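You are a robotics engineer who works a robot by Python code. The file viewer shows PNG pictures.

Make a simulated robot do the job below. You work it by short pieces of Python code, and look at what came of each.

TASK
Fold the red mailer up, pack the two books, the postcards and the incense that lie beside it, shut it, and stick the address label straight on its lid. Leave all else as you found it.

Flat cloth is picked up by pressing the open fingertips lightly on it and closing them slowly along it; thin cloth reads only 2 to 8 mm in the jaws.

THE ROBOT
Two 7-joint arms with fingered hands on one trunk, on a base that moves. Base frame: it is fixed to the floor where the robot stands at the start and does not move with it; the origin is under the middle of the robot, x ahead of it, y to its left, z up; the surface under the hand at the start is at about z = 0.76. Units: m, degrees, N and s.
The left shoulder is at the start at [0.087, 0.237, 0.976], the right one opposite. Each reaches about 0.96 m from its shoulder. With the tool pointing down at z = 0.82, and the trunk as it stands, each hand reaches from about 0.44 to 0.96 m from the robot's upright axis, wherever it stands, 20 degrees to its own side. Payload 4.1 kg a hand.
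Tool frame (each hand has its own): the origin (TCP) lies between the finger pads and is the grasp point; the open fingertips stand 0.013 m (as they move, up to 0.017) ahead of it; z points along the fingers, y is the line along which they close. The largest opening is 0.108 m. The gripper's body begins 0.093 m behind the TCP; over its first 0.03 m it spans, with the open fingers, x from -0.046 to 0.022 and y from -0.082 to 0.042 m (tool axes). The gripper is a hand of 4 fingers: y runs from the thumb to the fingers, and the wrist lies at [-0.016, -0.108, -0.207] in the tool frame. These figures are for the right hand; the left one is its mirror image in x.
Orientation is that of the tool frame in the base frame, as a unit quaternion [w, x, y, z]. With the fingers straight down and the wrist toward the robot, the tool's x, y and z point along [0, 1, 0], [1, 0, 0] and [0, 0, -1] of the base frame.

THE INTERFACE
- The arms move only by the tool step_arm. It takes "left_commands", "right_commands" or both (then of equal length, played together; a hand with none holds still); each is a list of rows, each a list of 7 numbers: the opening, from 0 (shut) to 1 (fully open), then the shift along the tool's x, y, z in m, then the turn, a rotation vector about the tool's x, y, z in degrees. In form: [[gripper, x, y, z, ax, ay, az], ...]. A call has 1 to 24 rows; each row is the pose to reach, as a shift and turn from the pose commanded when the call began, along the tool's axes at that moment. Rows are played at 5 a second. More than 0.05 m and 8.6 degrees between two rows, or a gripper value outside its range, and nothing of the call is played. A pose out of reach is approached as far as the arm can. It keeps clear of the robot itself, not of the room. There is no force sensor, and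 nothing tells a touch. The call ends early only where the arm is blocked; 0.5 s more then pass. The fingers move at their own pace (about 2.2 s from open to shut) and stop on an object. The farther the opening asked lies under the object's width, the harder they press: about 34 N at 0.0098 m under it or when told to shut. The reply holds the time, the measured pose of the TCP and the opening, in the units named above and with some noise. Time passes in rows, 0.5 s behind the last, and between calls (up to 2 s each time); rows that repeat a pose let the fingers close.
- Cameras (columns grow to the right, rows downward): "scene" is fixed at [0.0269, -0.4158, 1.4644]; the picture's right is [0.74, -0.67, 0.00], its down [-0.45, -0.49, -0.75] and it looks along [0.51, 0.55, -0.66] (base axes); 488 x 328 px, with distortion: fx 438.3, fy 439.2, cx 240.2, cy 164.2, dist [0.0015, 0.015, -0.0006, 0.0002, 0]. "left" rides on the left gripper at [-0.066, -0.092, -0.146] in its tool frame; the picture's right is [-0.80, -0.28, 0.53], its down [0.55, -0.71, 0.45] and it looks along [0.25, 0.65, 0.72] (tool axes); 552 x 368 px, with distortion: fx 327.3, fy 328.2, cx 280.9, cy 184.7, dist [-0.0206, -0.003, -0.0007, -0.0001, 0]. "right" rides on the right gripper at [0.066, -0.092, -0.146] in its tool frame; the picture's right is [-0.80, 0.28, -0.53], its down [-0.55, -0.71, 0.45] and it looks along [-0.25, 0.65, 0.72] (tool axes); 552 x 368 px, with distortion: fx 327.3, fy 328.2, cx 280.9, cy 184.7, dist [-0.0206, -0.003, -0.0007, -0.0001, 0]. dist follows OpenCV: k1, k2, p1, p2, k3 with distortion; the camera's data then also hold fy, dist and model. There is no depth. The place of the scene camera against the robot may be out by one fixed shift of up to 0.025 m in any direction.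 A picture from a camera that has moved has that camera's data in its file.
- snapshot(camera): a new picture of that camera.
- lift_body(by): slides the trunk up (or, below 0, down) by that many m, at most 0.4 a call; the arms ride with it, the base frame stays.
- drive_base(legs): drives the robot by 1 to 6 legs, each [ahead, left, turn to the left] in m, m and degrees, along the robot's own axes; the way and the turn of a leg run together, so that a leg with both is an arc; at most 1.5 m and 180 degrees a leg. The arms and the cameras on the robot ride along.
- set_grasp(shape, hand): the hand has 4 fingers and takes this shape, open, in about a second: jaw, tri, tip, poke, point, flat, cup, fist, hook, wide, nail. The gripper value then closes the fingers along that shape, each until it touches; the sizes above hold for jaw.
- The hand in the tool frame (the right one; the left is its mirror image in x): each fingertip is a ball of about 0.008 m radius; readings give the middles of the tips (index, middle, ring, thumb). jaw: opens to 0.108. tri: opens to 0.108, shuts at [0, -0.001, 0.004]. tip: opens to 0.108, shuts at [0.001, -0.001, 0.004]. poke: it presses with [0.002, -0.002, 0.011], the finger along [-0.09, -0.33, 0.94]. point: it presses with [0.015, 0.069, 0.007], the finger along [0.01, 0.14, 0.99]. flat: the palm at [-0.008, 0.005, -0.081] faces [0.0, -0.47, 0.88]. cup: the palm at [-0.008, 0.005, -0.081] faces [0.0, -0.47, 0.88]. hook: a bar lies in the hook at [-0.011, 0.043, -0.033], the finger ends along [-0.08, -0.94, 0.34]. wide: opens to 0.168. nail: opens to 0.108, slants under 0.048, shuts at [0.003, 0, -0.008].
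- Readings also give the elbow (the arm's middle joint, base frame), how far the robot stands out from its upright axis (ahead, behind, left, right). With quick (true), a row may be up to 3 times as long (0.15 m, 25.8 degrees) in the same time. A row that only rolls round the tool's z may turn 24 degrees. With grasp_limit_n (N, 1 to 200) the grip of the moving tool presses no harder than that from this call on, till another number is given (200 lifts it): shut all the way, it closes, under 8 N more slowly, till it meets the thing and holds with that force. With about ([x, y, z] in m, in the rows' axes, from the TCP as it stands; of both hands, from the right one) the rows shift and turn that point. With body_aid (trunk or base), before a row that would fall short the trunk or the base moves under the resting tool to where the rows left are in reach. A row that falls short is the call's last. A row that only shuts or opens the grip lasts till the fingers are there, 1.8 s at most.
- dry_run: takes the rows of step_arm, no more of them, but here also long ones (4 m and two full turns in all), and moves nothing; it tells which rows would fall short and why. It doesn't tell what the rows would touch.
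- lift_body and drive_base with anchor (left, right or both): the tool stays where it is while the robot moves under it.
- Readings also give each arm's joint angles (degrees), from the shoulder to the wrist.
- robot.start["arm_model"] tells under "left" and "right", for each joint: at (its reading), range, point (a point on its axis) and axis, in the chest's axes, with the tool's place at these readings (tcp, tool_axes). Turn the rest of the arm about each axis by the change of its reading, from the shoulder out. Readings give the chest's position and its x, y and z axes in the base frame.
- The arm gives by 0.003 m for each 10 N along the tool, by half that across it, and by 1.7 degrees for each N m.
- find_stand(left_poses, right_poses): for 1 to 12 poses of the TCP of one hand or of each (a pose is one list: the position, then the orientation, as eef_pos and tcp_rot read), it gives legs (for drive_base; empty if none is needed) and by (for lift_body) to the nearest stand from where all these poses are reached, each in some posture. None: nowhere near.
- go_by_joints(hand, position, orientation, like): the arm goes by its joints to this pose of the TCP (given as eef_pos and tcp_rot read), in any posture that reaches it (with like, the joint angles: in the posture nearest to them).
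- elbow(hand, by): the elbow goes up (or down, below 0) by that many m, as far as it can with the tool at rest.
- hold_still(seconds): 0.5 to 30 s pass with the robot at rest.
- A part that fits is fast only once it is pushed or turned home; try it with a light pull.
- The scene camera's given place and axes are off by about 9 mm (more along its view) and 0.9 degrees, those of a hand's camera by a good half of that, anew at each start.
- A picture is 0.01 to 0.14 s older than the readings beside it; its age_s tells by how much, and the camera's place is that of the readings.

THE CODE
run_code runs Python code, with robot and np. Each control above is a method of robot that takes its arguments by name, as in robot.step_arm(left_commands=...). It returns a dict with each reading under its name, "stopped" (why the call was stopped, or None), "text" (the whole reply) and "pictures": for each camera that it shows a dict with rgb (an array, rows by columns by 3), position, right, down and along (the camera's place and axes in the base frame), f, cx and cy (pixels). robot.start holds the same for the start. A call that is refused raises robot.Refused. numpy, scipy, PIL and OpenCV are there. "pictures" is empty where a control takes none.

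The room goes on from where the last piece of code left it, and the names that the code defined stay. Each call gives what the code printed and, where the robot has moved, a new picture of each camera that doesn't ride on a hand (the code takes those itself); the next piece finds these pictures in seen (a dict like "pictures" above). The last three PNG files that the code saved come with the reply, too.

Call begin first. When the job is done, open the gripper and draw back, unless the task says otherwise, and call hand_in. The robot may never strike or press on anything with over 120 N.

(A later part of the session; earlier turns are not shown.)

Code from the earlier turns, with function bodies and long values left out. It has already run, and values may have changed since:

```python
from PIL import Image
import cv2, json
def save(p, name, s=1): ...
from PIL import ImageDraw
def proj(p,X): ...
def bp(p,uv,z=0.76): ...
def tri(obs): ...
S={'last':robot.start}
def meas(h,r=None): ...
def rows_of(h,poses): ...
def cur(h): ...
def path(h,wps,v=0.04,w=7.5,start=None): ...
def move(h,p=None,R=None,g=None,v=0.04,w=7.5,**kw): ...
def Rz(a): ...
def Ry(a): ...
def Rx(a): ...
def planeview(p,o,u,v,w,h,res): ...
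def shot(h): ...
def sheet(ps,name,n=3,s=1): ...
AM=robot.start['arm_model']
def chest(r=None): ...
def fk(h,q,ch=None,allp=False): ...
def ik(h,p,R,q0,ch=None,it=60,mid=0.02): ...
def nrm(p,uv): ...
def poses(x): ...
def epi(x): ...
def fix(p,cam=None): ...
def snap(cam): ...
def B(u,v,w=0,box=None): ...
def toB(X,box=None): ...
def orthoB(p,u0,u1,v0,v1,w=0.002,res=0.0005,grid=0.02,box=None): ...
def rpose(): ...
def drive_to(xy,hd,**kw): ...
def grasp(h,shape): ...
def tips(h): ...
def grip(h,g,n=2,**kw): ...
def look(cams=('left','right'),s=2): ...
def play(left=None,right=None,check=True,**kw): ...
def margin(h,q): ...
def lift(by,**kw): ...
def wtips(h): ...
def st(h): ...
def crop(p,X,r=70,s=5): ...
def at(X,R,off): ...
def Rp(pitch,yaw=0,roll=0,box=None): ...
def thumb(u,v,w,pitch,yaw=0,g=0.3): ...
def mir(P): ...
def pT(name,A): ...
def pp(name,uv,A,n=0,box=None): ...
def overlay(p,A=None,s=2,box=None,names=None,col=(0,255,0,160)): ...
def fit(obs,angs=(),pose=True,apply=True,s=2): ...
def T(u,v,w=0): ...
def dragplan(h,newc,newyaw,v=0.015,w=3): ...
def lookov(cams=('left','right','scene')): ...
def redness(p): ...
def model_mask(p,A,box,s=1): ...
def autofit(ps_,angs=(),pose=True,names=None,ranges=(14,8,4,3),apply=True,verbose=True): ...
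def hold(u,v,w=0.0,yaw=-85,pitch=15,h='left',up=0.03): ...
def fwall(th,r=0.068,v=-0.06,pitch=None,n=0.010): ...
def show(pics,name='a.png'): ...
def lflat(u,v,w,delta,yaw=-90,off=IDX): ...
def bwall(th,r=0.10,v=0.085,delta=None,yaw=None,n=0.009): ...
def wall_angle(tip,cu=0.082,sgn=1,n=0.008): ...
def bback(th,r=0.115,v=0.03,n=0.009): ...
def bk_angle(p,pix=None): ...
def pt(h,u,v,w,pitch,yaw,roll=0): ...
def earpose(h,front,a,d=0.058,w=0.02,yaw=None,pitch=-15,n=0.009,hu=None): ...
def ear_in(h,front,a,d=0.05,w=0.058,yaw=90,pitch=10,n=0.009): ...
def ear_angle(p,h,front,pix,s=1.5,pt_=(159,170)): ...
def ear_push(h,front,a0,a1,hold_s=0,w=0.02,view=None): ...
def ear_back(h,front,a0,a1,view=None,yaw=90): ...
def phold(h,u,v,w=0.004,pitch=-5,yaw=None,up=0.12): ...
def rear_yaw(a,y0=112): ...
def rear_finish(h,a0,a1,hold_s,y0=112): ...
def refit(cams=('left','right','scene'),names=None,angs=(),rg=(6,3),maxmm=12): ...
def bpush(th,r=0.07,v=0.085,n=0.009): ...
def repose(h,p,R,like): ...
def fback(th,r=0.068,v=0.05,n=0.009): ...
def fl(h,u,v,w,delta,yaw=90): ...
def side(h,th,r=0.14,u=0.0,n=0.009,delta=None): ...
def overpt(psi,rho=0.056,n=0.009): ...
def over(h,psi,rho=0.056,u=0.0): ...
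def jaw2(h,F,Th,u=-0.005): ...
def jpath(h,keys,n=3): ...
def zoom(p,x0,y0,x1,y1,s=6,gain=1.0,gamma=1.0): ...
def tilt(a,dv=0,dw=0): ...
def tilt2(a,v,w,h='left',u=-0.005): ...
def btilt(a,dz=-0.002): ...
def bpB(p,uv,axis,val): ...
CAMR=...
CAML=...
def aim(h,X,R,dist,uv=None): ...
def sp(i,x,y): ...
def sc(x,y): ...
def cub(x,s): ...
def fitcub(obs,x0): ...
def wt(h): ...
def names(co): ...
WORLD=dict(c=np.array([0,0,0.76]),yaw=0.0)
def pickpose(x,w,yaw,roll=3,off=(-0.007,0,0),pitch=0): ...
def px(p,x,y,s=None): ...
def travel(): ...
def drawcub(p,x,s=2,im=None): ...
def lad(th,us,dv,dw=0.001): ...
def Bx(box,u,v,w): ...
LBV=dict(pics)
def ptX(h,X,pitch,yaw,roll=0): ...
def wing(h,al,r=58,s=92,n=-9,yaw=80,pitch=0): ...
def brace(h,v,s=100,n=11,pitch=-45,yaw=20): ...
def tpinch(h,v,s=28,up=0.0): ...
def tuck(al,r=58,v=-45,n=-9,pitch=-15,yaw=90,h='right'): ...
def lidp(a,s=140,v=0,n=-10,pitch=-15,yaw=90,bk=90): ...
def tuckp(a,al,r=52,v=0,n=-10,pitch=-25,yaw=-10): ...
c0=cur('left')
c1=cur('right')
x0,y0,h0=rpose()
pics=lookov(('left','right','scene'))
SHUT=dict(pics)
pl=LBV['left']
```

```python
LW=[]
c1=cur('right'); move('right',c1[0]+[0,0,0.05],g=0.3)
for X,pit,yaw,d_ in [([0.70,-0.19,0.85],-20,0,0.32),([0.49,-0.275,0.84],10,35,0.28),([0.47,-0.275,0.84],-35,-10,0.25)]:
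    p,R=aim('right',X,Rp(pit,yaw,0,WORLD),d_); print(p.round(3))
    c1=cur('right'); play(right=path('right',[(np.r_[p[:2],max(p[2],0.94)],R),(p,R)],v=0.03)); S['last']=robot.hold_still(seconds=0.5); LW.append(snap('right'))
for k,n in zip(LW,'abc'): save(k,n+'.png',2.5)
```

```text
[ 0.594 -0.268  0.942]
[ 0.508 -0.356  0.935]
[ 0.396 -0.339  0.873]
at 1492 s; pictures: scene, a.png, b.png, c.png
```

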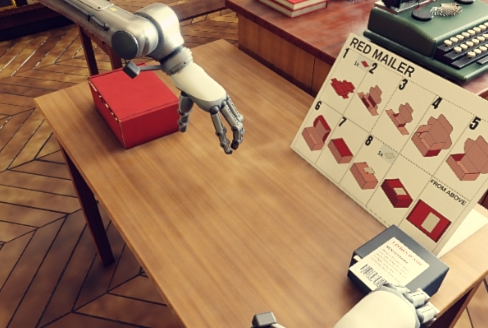

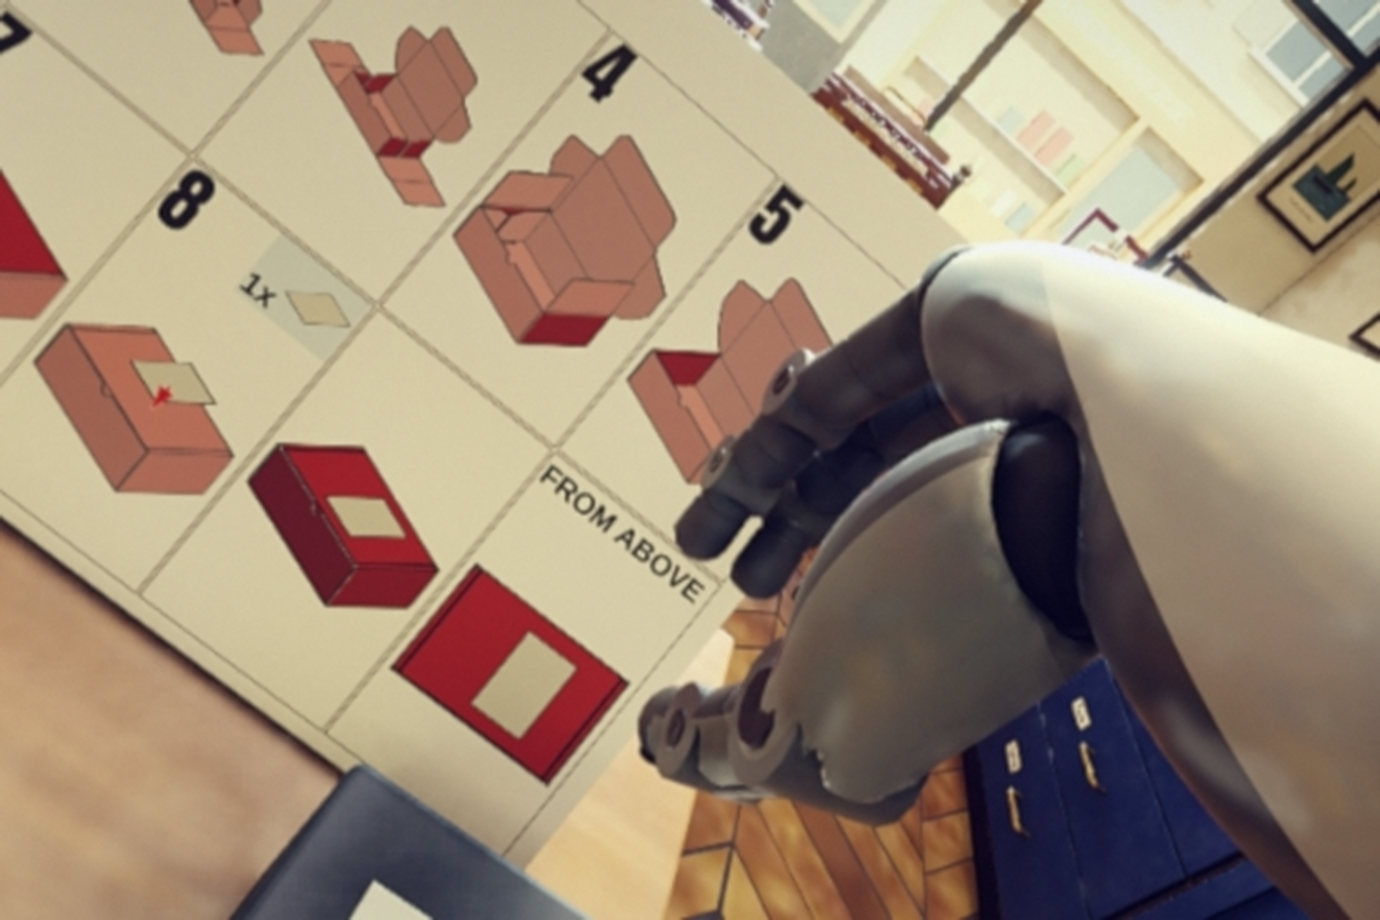

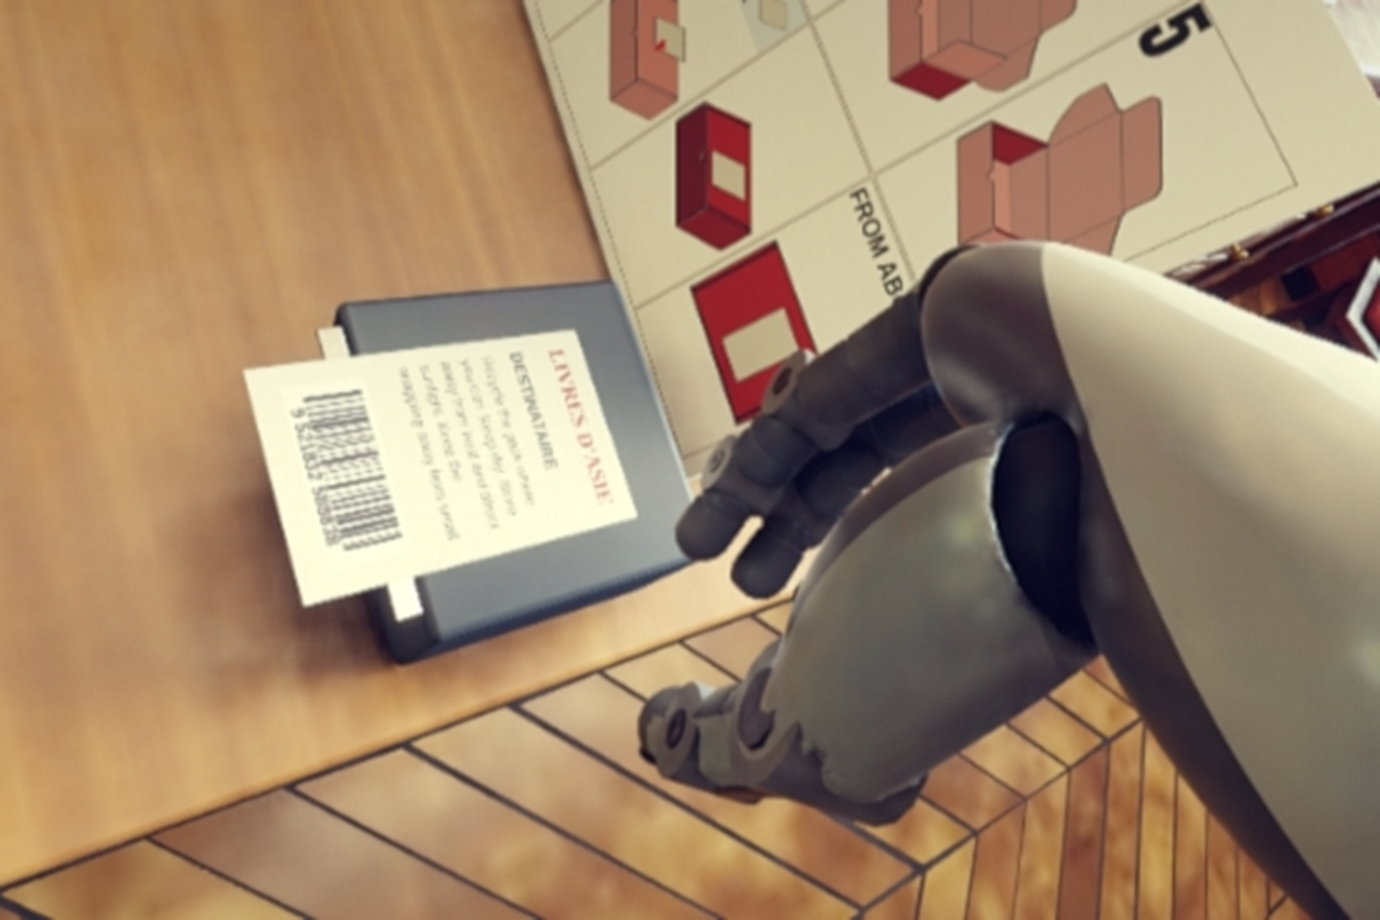

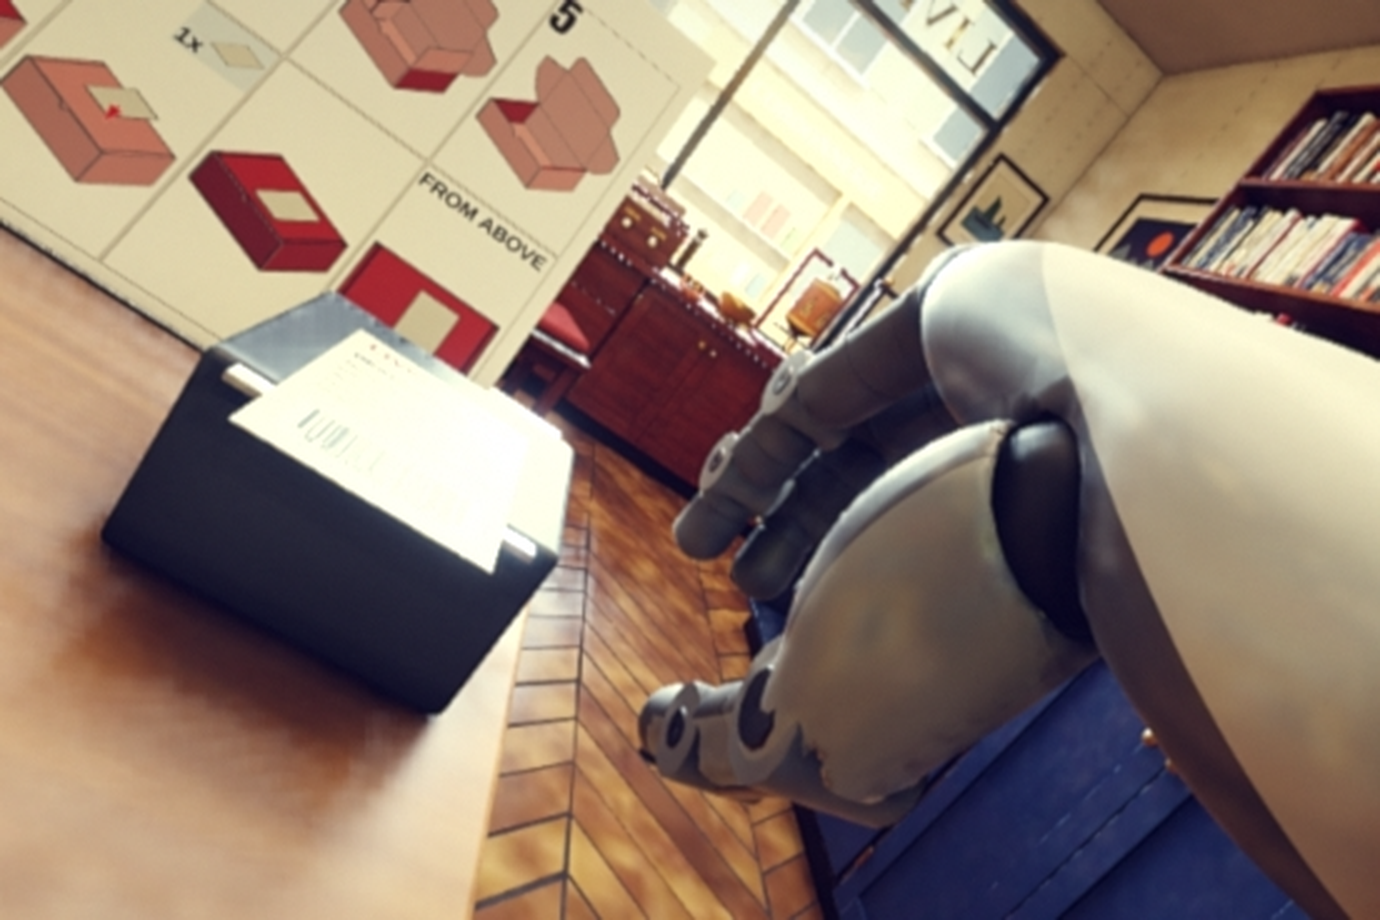

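```python
H=cv2.getPerspectiveTransform(np.float32([(477,565),(629,683),(548,783),(392,668)]),np.float32([(83,122),(83,-122),(-83,-122),(-83,122)]))
q=cv2.perspectiveTransform(np.float32([[(530,631),(576,668),(520,738),(473,702)]]),H)[0]; print(q.round(1),q.mean(0))
b_,c_v=LW[1],LW[2]; psn=SHUT['scene']
LC={}
for n,o in [('RL',[px(b_,576,330,2.5),px(c_v,360,329,2.5),px(psn,1178,711),px(LW[0],375,880,2.5)]),('RR',[px(b_,637,516,2.5),px(psn,1289,799),sp(3,1230,882)]),('FL',[px(b_,244,370,2.5),px(c_v,229,417,2.5),px(psn,1047,806)]),('FR',[px(b_,304,605,2.5),px(c_v,492,573,2.5),px(psn,1158,903)]),
   ('barL front',[px(b_,318,329,2.5),px(c_v,222,374,2.5)]),('barR front',[px(b_,399,620,2.5),px(c_v,531,556,2.5)]),('body FR bottom',[px(b_,402,664,2.5),px(c_v,432,714,2.5),px(psn,1196,967)]),('body FL top',[px(b_,338,306,2.5),px(c_v,205,349,2.5)])]:
    X,r=tri(o); LC[n]=X; print(n,X.round(4),np.round(r,1))
print(np.linalg.norm(LC['FL']-LC['FR']),np.linalg.norm(LC['RL']-LC['RR']),np.linalg.norm(LC['FL']-LC['RL']),np.linalg.norm(LC['FR']-LC['RR']))
for a_,b2 in [('FL','RL'),('FR','RR'),('FR','FL')]:
    d_=LC[b2]-LC[a_]; print(np.degrees(np.arctan2(d_[1],d_[0])))
```

```text
[[ 58.1  19.1]
 [ 56.5 -56.1]
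 [-58.1 -57.1]
 [-57.   18. ]] [ -0.1184 -19.0063]
RL [ 0.5691 -0.2432  0.8347] [0.9 0.1 1.1 1.8]
RR [ 0.5544 -0.3203  0.8397] [1.6 0.5 1.3]
FL [ 0.4551 -0.2293  0.8349] [0.2 0.2 0.1]
FR [ 0.4461 -0.3051  0.8351] [1.6 1.2 1. ]
barL front [ 0.4813 -0.2202  0.8321] [0.1 0.2]
barR front [ 0.4686 -0.3191  0.8332] [1.2 1.1]
body FR bottom [ 0.4787 -0.3283  0.7599] [2.2 1.6 0.9]
body FL top [ 0.4906 -0.2129  0.8318] [0.5 0.6]
0.07630910522213694 0.07864867211624871 0.11477451393238834 0.10940068214584658
-6.9571141099037295
-8.008080247601177
83.21611879484742
at 1492 s; pictures: none, as the robot has not moved
```

```python
LB=dict(c=np.r_[(LC['FL'][:2]+LC['FR'][:2])/2,0.76],yaw=-7.0)   # origin: middle of the label's front edge
def Rup(tilt,box,yaw=0,roll=0):
    base=np.array([[0,0,1.],[-1,0,0],[0,-1,0]])   # columns: x=-v, y=-w, z=+u
    return Rz(box['yaw']+yaw)@Ry(tilt)@Rx(roll)@base
print(np.linalg.det(Rup(0,LB)),np.array(AM['right']['range']).round().tolist())
c1=cur('right'); move('right',c1[0]+[-0.03,0,0.06])
drive_to((-0.30,0.05),-7)
print(S['last']['right_joint angles'],S['last']['chest position'])
rng=np.array(AM['right']['range']); rs=np.random.RandomState(0); sols=[]
p=Bx(LB,0.012,0,0.075); R=Rup(0,LB)
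for i in range(60):
    q,e1,e2,pts=ik('right',p,R,rs.uniform(rng[:,0]*0.7,rng[:,1]*0.7),it=80)
    if e1<0.002 and e2<1:
        m=np.minimum(q-rng[:,0],rng[:,1]-q).min(); sols.append((m,q,pts))
sols.sort(key=lambda s:-s[0])
for m,q,pts in sols[:14]: print(round(m),q.round(),pts[3].round(2),pts[5].round(2))
```

```text
0.9999999999999999 [[-66.0, 170.0], [-23.0, 147.0], [-147.0, 147.0], [2.0, 144.0], [-164.0, 164.0], [-115.0, 115.0], [-172.0, 172.0]]
base [-0.3027  0.0446 -7.1   ] None
[11.6, 55.0, -36.3, 119.5, -17.9, -53.0, 76.3] [-0.2969, 0.0434, 1.229]
61 [ 46.  40. -74.  83.   0. -49. -91.] [-0.   -0.42  1.03] [ 0.26 -0.23  0.94]
61 [ 46.  40. -74.  83.   0. -49. -91.] [-0.   -0.42  1.03] [ 0.26 -0.23  0.94]
61 [ 49.  42. -80.  83.   1. -48. -86.] [ 0.01 -0.43  1.05] [ 0.26 -0.23  0.94]
61 [ 50.  42. -81.  83.   1. -48. -85.] [ 0.01 -0.43  1.06] [ 0.26 -0.23  0.94]
61 [ 42.  38. -68.  82.   0. -49. -97.] [-0.01 -0.42  1.01] [ 0.26 -0.23  0.94]
61 [ 50.  42. -82.  83.   1. -48. -84.] [ 0.01 -0.43  1.06] [ 0.26 -0.23  0.94]
61 [ 52.  42. -84.  83.   1. -48. -82.] [ 0.02 -0.43  1.07] [ 0.26 -0.23  0.94]
61 [ 42.  38. -68.  82.   0. -49. -97.] [-0.01 -0.41  1.01] [ 0.26 -0.23  0.94]
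61 [ 42.  38. -68.  82.   0. -49. -97.] [-0.01 -0.41  1.01] [ 0.26 -0.23  0.94]
61 [ 42.  38. -68.  82.   0. -49. -97.] [-0.01 -0.41  1.01] [ 0.26 -0.23  0.94]
59 [  39.   36.  -63.   82.   -0.  -50. -102.] [-0.02 -0.41  1.  ] [ 0.26 -0.23  0.94]
59 [ 54.  43. -88.  83.   1. -47. -78.] [ 0.02 -0.43  1.08] [ 0.26 -0.23  0.94]
58 [  38.   35.  -60.   82.   -1.  -50. -105.] [-0.03 -0.4   0.99] [ 0.26 -0.23  0.94]
57 [ 55.  43. -90.  83.   1. -47. -77.] [ 0.03 -0.43  1.08] [ 0.26 -0.23  0.94]
at 1494 s; pictures: scene
```

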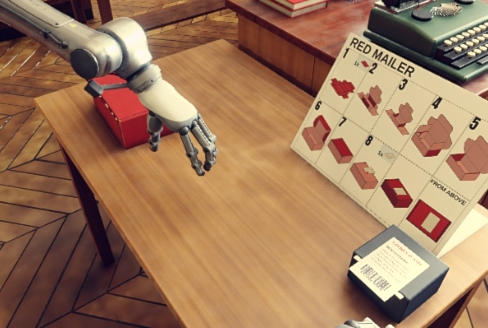

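```python
c1=cur('right'); move('right',np.array([0.31,-0.30,1.0]),g=0.25)
R=Rup(0,LB)
repose('right',Bx(LB,-0.11,0,0.20),R,[46,40,-74,90,0,-49,-91])
move('right',Bx(LB,-0.07,0,0.075),R,0.25,v=0.025)
p,RL_=aim('left',Bx(LB,0.0,0,0.075),Rp(-25,-80,0,LB),0.36); print(p,(p+RL_@CAML['pos']).round(3))
move('left',p,RL_,0.2)
move('right',Bx(LB,-0.025,0,0.075),R,0.25,v=0.015); grip('right',0.25,2)
print((toB(wt('right'),LB)*1000).round(1).tolist(),S['last']['right_joint angles'])
pics=look(('left','right'))
```

```text
right p [ 0.3425 -0.253   0.9608] err [0. 0. 0.] mm ang 0.0 w 0.026 q [30.9, 45.9, -52.4, 121.1, 3.0, -76.0, -109.0] elb [-0.0849, -0.4588, 1.0044]
t 1498.6 stopped None
[ 0.5145 -0.1004  0.9379] [0.444 0.034 1.033]
Traceback (most recent call last):
  File "code185", line 6, in <module>
    move('left',p,RL_,0.2)
    ~~~~^^^^^^^^^^^^^^^^^^
  File "code3", line 56, in move
    return play(**{h:path(h,[(p,R,g)],v,w)},**kw)
  File "code21", line 14, in play
    if not t.startswith('every row'): raise RuntimeError('DRY chunk %d: '%i+t.split('\n')[0]+' || '+' '.join(l for l in t.split('\n')[1:] if 'fingertips' not in l))
                                      ^^^^^^^^^^^^^^^^^^^^^^^^^^^^^^^^^^^^^^^^^^^^^^^^^^^^^^^^^^^^^^^^^^^^^^^^^^^^^^^^^^^^^^^^^^^^^^^^^^^^^^^^^^^^^^^^^^^^^^^^^^^^^^
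RuntimeError: DRY chunk 0: left hand would fall short: row 7 (row 7: the arm is stretched; short by 0.019 m and 2.0 degrees; the last pose is in reach with the trunk moved by -0.1 m; with body_aid the robot looks for a place from which the rows are in reach) ||
at 1500 s; pictures: scene
```

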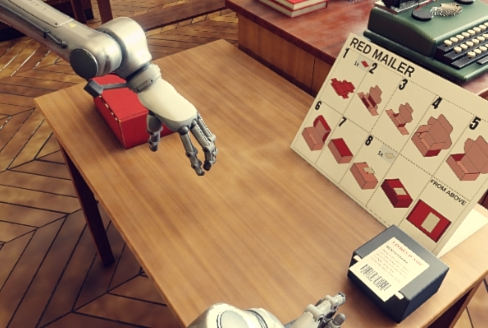

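```python
def labpoly(F=LB,w=0.075):
    return np.array([Bx(F,0,-0.0575,w),Bx(F,0.076,-0.0575,w),Bx(F,0.076,0.0575,w),Bx(F,0,0.0575,w)]).reshape(4,3)
def ovl(p,polys,s=2,cols=None,pts=None):
    im=Image.fromarray(p['rgb']); im=im.resize((int(im.width*s),int(im.height*s)),Image.LANCZOS); d=ImageDraw.Draw(im,'RGBA')
    for k,P_ in enumerate(polys):
        P_=np.vstack([P_,P_[:1]]); P_=np.vstack([np.linspace(a,b,8) for a,b in zip(P_[:-1],P_[1:])])
        uv=(proj(p,P_)+0.5)*s-0.5
        for a,b in zip(uv[:-1],uv[1:]):
            if min(a.min(),b.min())>-3000: d.line([tuple(a),tuple(b)],fill=(cols[k] if cols else (0,255,0,170)))
    if pts is not None:
        for q in (proj(p,pts)+0.5)*s-0.5:
            d.ellipse([q[0]-3,q[1]-3,q[0]+3,q[1]+3],outline=(255,0,255,255))
    return im
P3={c:snap(c) for c in ('scene','right','left')}
for c in P3: ovl(P3[c],[labpoly()],s=3 if c=='scene' else 2,pts=wt('right')).save(c+'.png')
```

```text
at 1500 s; pictures: scene.png, right.png, left.png
```

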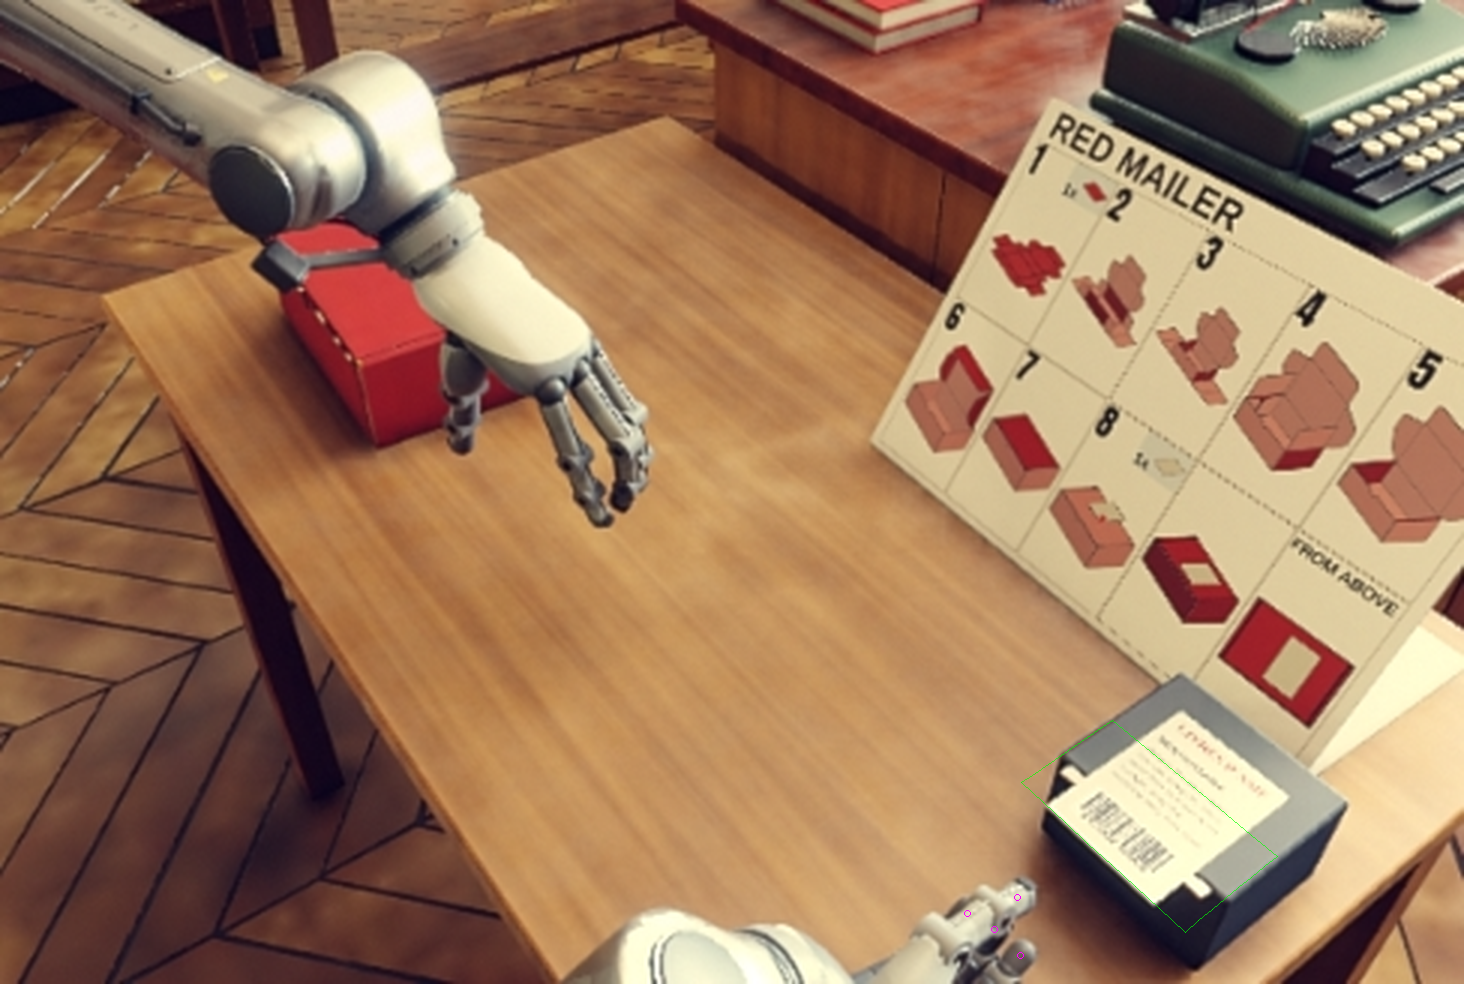

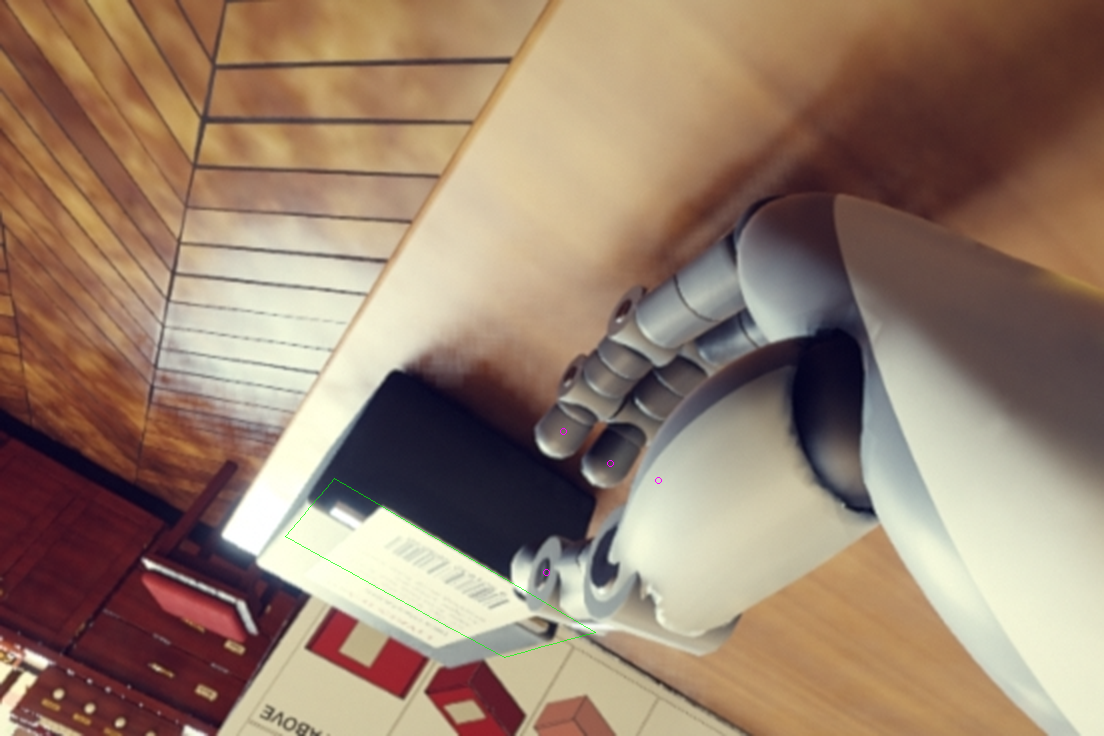

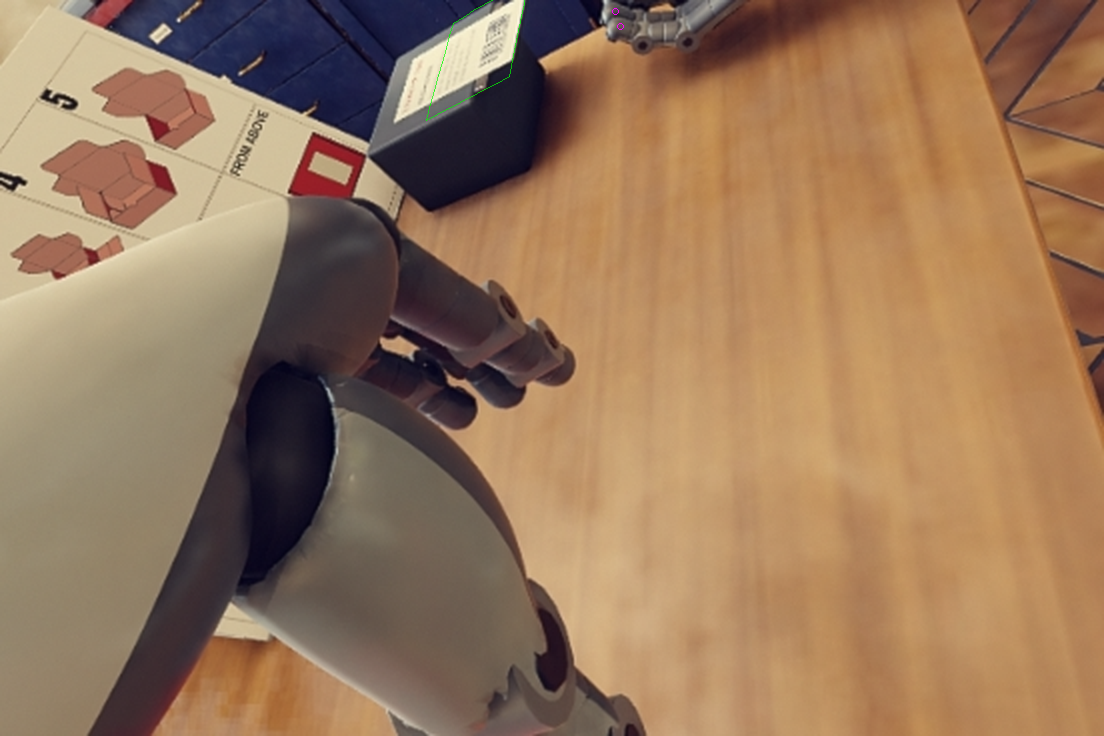

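```python
def labpoly(F=LB,w=0.075):
    return np.array([Bx(F,0,-0.038,w),Bx(F,0.115,-0.038,w),Bx(F,0.115,0.038,w),Bx(F,0,0.038,w)]).reshape(4,3)
X=np.ravel(Bx(LB,0.0,0,0.075))
for pitch in (0,-10,-20,-30):
  for yaw in (-60,-75,-90):
    for dist in (0.3,0.36,0.42):
        R=Rp(pitch,yaw)
        p,R=aim('left',X,R,dist)
        try:
            t=robot.dry_run(left_commands=rows_of('left',[(p,R,1.0)]))['text']
        except Exception as e: t=str(e)
        print(pitch,yaw,dist,p.round(3),t[:40].replace('\n',' '))
```

```text
0 -60 0.3 [ 0.494 -0.175  0.946] left hand would fall short: row 1 (row 1
0 -60 0.36 [ 0.485 -0.145  0.997] every row is in reach left fingertips at
0 -60 0.42 [ 0.476 -0.114  1.048] every row is in reach left fingertips at
0 -75 0.3 [ 0.516 -0.189  0.946] left hand would fall short: row 1 (row 1
0 -75 0.36 [ 0.516 -0.158  0.997] left hand would fall short: row 1 (row 1
0 -75 0.42 [ 0.515 -0.126  1.048] left hand would fall short: row 1 (row 1
0 -90 0.3 [ 0.534 -0.209  0.946] left hand would fall short: row 1 (row 1
0 -90 0.36 [ 0.542 -0.178  0.997] left hand would fall short: row 1 (row 1
0 -90 0.42 [ 0.549 -0.148  1.048] left hand would fall short: row 1 (row 1
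-10 -60 0.3 [ 0.488 -0.158  0.932] every row is in reach left fingertips at
-10 -60 0.36 [ 0.476 -0.12   0.977] every row is in reach left fingertips at
-10 -60 0.42 [ 0.465 -0.081  1.021] every row is in reach left fingertips at
-10 -75 0.3 [ 0.515 -0.171  0.932] left hand would fall short: row 1 (row 1
-10 -75 0.36 [ 0.514 -0.131  0.977] left hand would fall short: row 1 (row 1
-10 -75 0.42 [ 0.512 -0.091  1.021] left hand would fall short: row 1 (row 1
-10 -90 0.3 [ 0.538 -0.191  0.932] left hand would fall short: row 1 (row 1
-10 -90 0.36 [ 0.547 -0.152  0.977] left hand would fall short: row 1 (row 1
-10 -90 0.42 [ 0.556 -0.113  1.021] left hand would fall short: row 1 (row 1
-20 -60 0.3 [ 0.483 -0.143  0.915] every row is in reach left fingertips at
-20 -60 0.36 [ 0.469 -0.098  0.952] every row is in reach left fingertips at
-20 -60 0.42 [ 0.455 -0.053  0.989] every row is in reach left fingertips at
-20 -75 0.3 [ 0.514 -0.156  0.915] left hand would fall short: row 1 (row 1
-20 -75 0.36 [ 0.512 -0.109  0.952] left hand would fall short: row 1 (row 1
-20 -75 0.42 [ 0.51  -0.062  0.989] every row is in reach left fingertips at
-20 -90 0.3 [ 0.541 -0.176  0.915] left hand would fall short: row 1 (row 1
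-20 -90 0.36 [ 0.551 -0.13   0.952] left hand would fall short: row 1 (row 1
-20 -90 0.42 [ 0.561 -0.084  0.989] left hand would fall short: row 1 (row 1
-30 -60 0.3 [ 0.479 -0.132  0.895] every row is in reach left fingertips at
-30 -60 0.36 [ 0.463 -0.081  0.923] every row is in reach left fingertips at
-30 -60 0.42 [ 0.447 -0.031  0.952] every row is in reach left fingertips at
-30 -75 0.3 [ 0.513 -0.144  0.895] left hand would fall short: row 1 (row 1
-30 -75 0.36 [ 0.511 -0.091  0.923] left hand would fall short: row 1 (row 1
-30 -75 0.42 [ 0.509 -0.038  0.952] every row is in reach left fingertips at
-30 -90 0.3 [ 0.543 -0.164  0.895] left hand would fall short: row 1 (row 1
-30 -90 0.36 [ 0.554 -0.112  0.923] left hand would fall short: row 1 (row 1
-30 -90 0.42 [ 0.566 -0.061  0.952] left hand would fall short: row 1 (row 1
at 1500 s; pictures: scene
```

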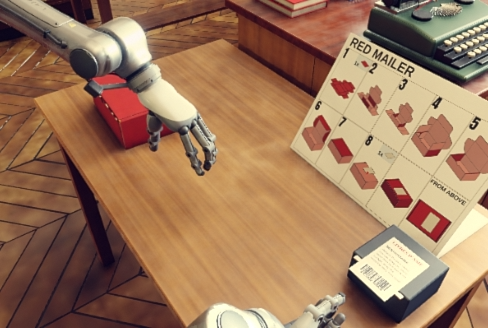

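```python
p,R=aim('left',X,Rp(-20,-60),0.38)
move('left',p,R)
move('right',np.ravel(Bx(LB,-0.025,0,0.075)),v=0.015)
robot.hold_still(seconds=0.5)
def look3(polys=None,h='right'):
    global P3
    P3={c:snap(c) for c in ('scene','right','left')}
    for c in P3: ovl(P3[c],polys if polys is not None else [],s=3 if c=='scene' else 2,pts=wt(h) if h else None).save(c+'.png')
look3([labpoly()])
print([toB(x,LB).round(4) for x in wt('right')])
```

```text
[array([-0.0217, -0.0098,  0.0536]), array([-0.0217,  0.0088,  0.054 ]), array([-0.0254,  0.025 ,  0.0519]), array([-0.0224, -0.0002,  0.0969])]
at 1505 s; pictures: scene, scene.png, right.png, left.png
```

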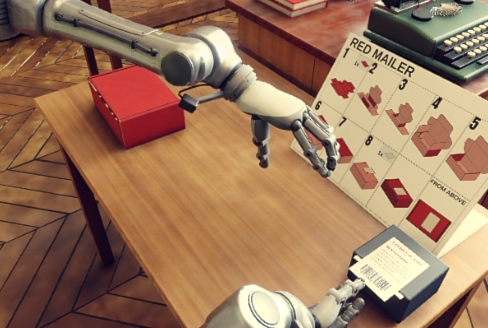

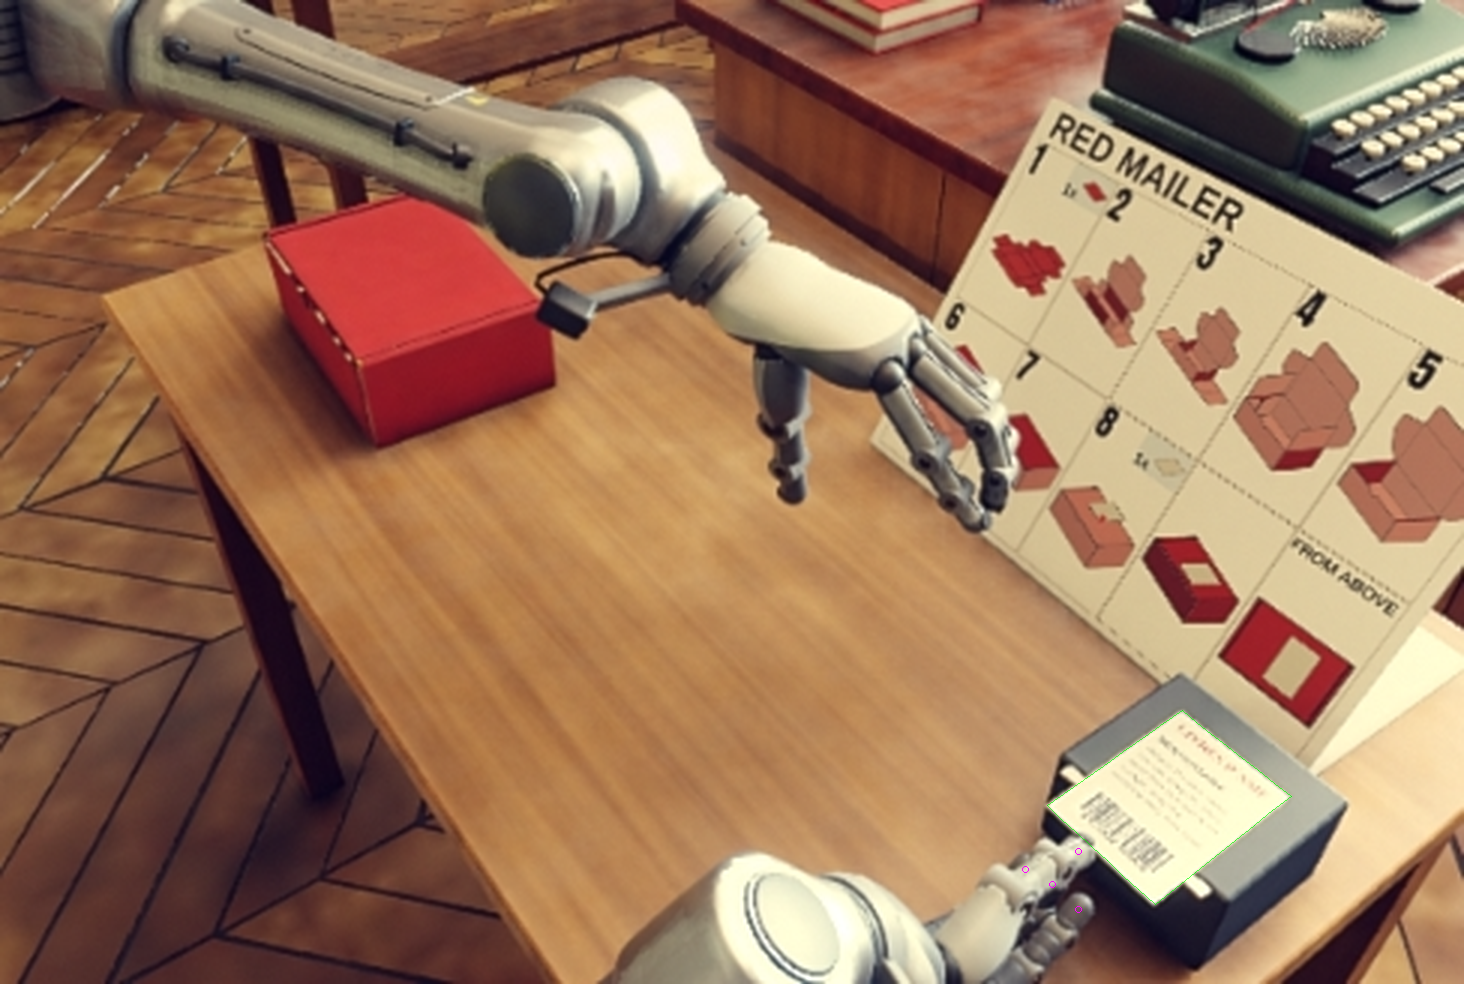

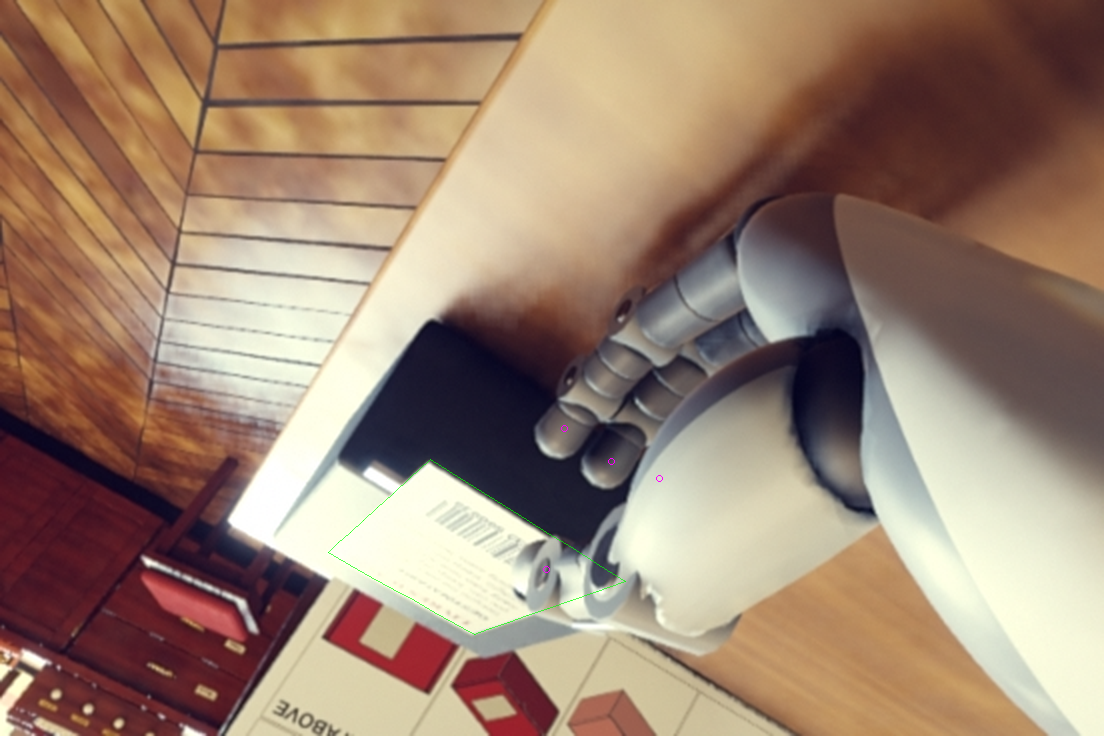

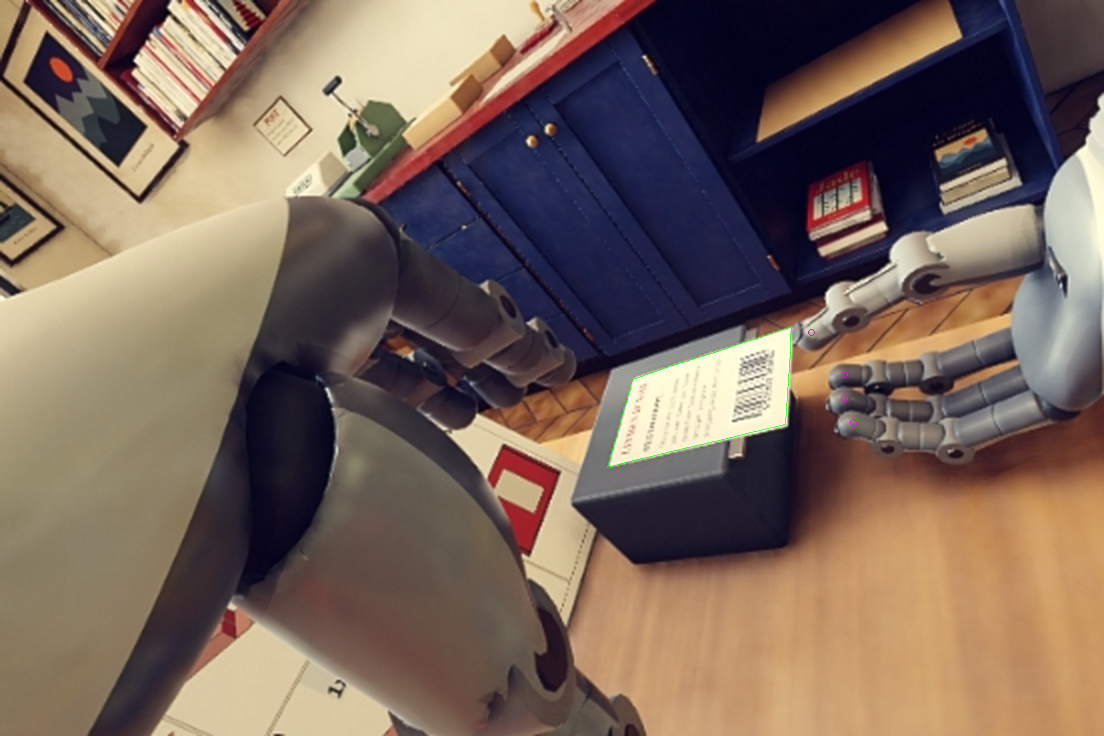

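```python
move('right',np.ravel(Bx(LB,0.008,0,0.0753)),v=0.008)
robot.hold_still(seconds=0.5)
grip('right',0.12,n=2)
look3([labpoly()])
print([toB(x,LB).round(4) for x in wt('right')])
zoom(P3['left'],300,130,480,260,6).save('z.png')
```

```text
[array([ 0.0113, -0.0096,  0.061 ]), array([0.0121, 0.0089, 0.0608]), array([0.0082, 0.0263, 0.0598]), array([ 0.0092, -0.0016,  0.0877])]
at 1509 s; pictures: scene, right.png, left.png, z.png
```

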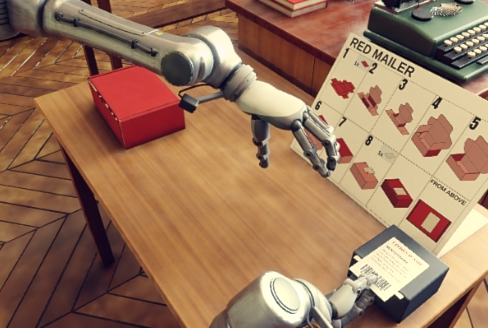

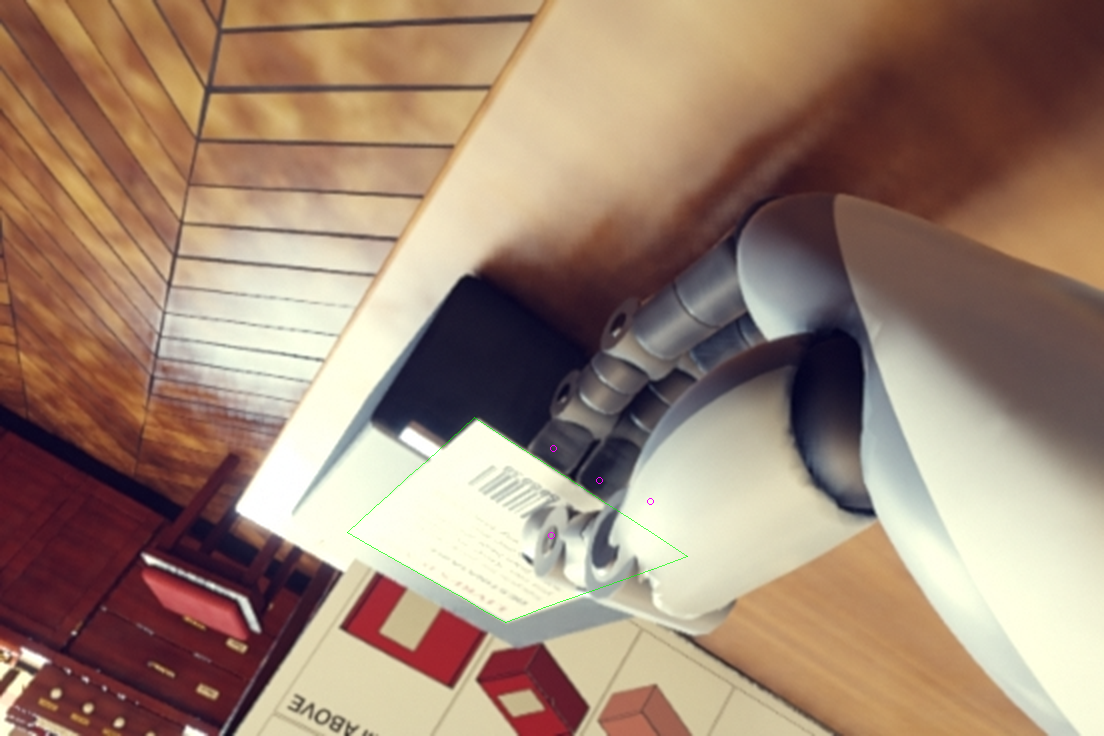

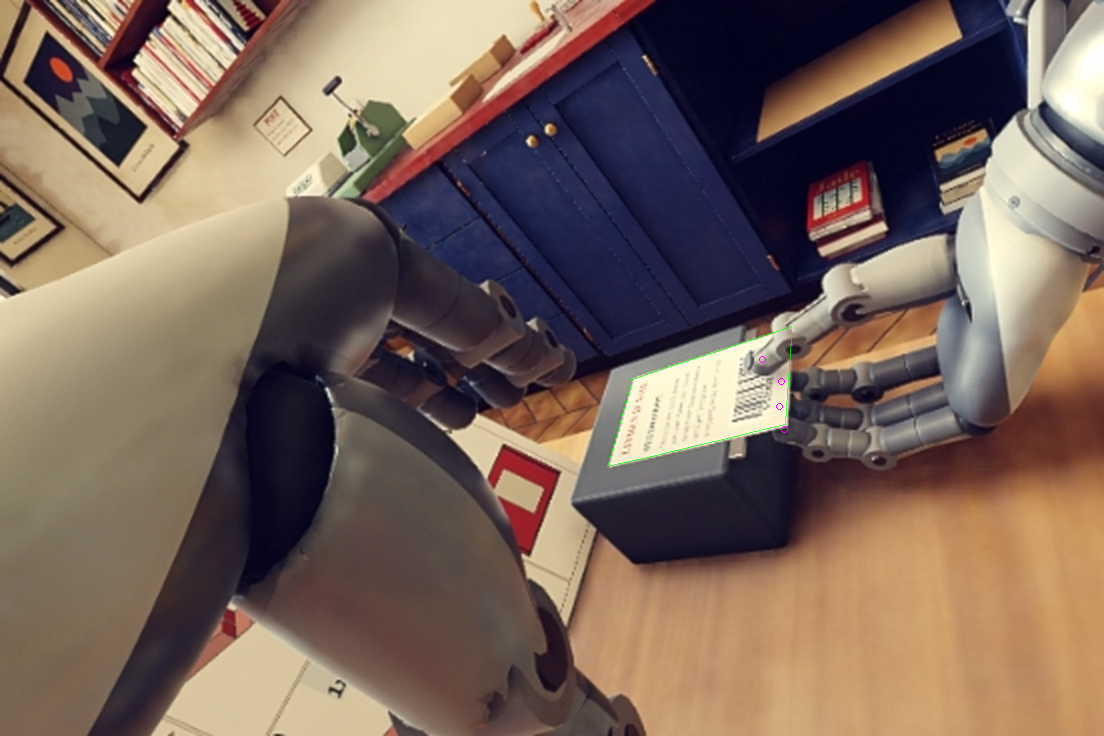

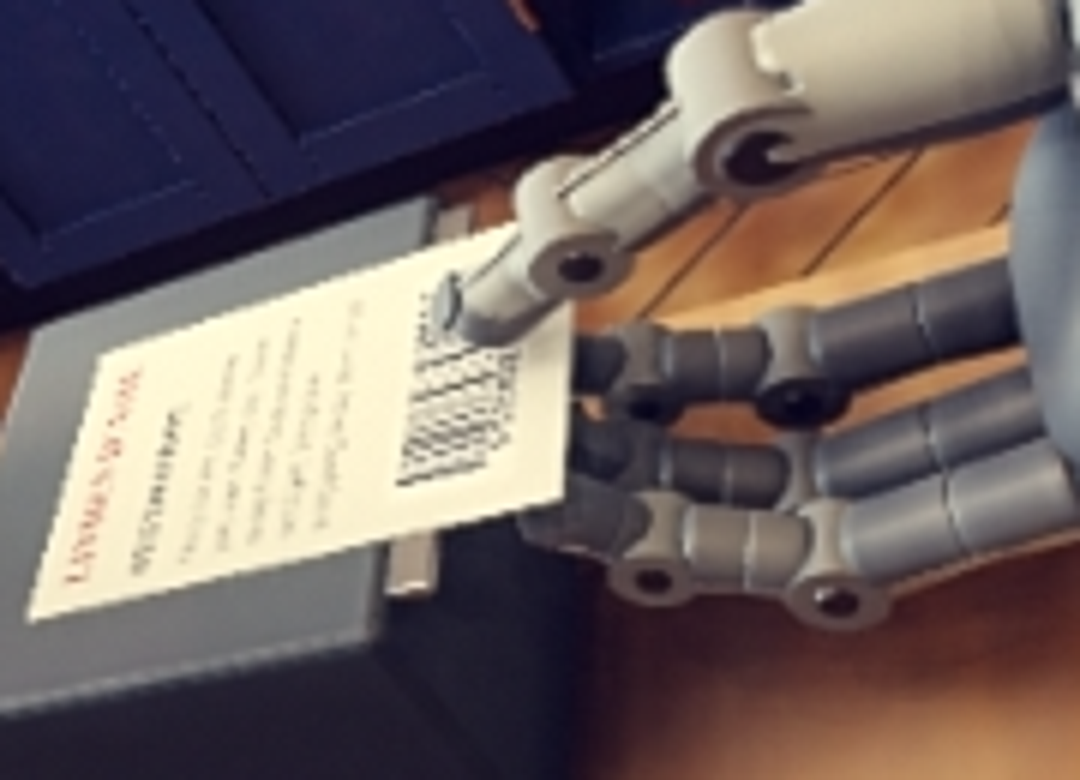

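```python
grip('right',0.06,n=2,grasp_limit_n=8)
grip('right',0.0,n=5,grasp_limit_n=8)
look3([labpoly()])
print(S['last']['right_grip_width'],[toB(x,LB).round(4) for x in wt('right')])
zoom(P3['left'],300,130,480,260,6).save('z.png')
```

```text
0.0 [array([ 0.0123, -0.0107,  0.069 ]), array([0.0121, 0.0073, 0.0701]), array([0.0079, 0.0257, 0.0706]), array([ 0.0108, -0.0026,  0.0817])]
at 1511 s; pictures: scene, right.png, left.png, z.png
```

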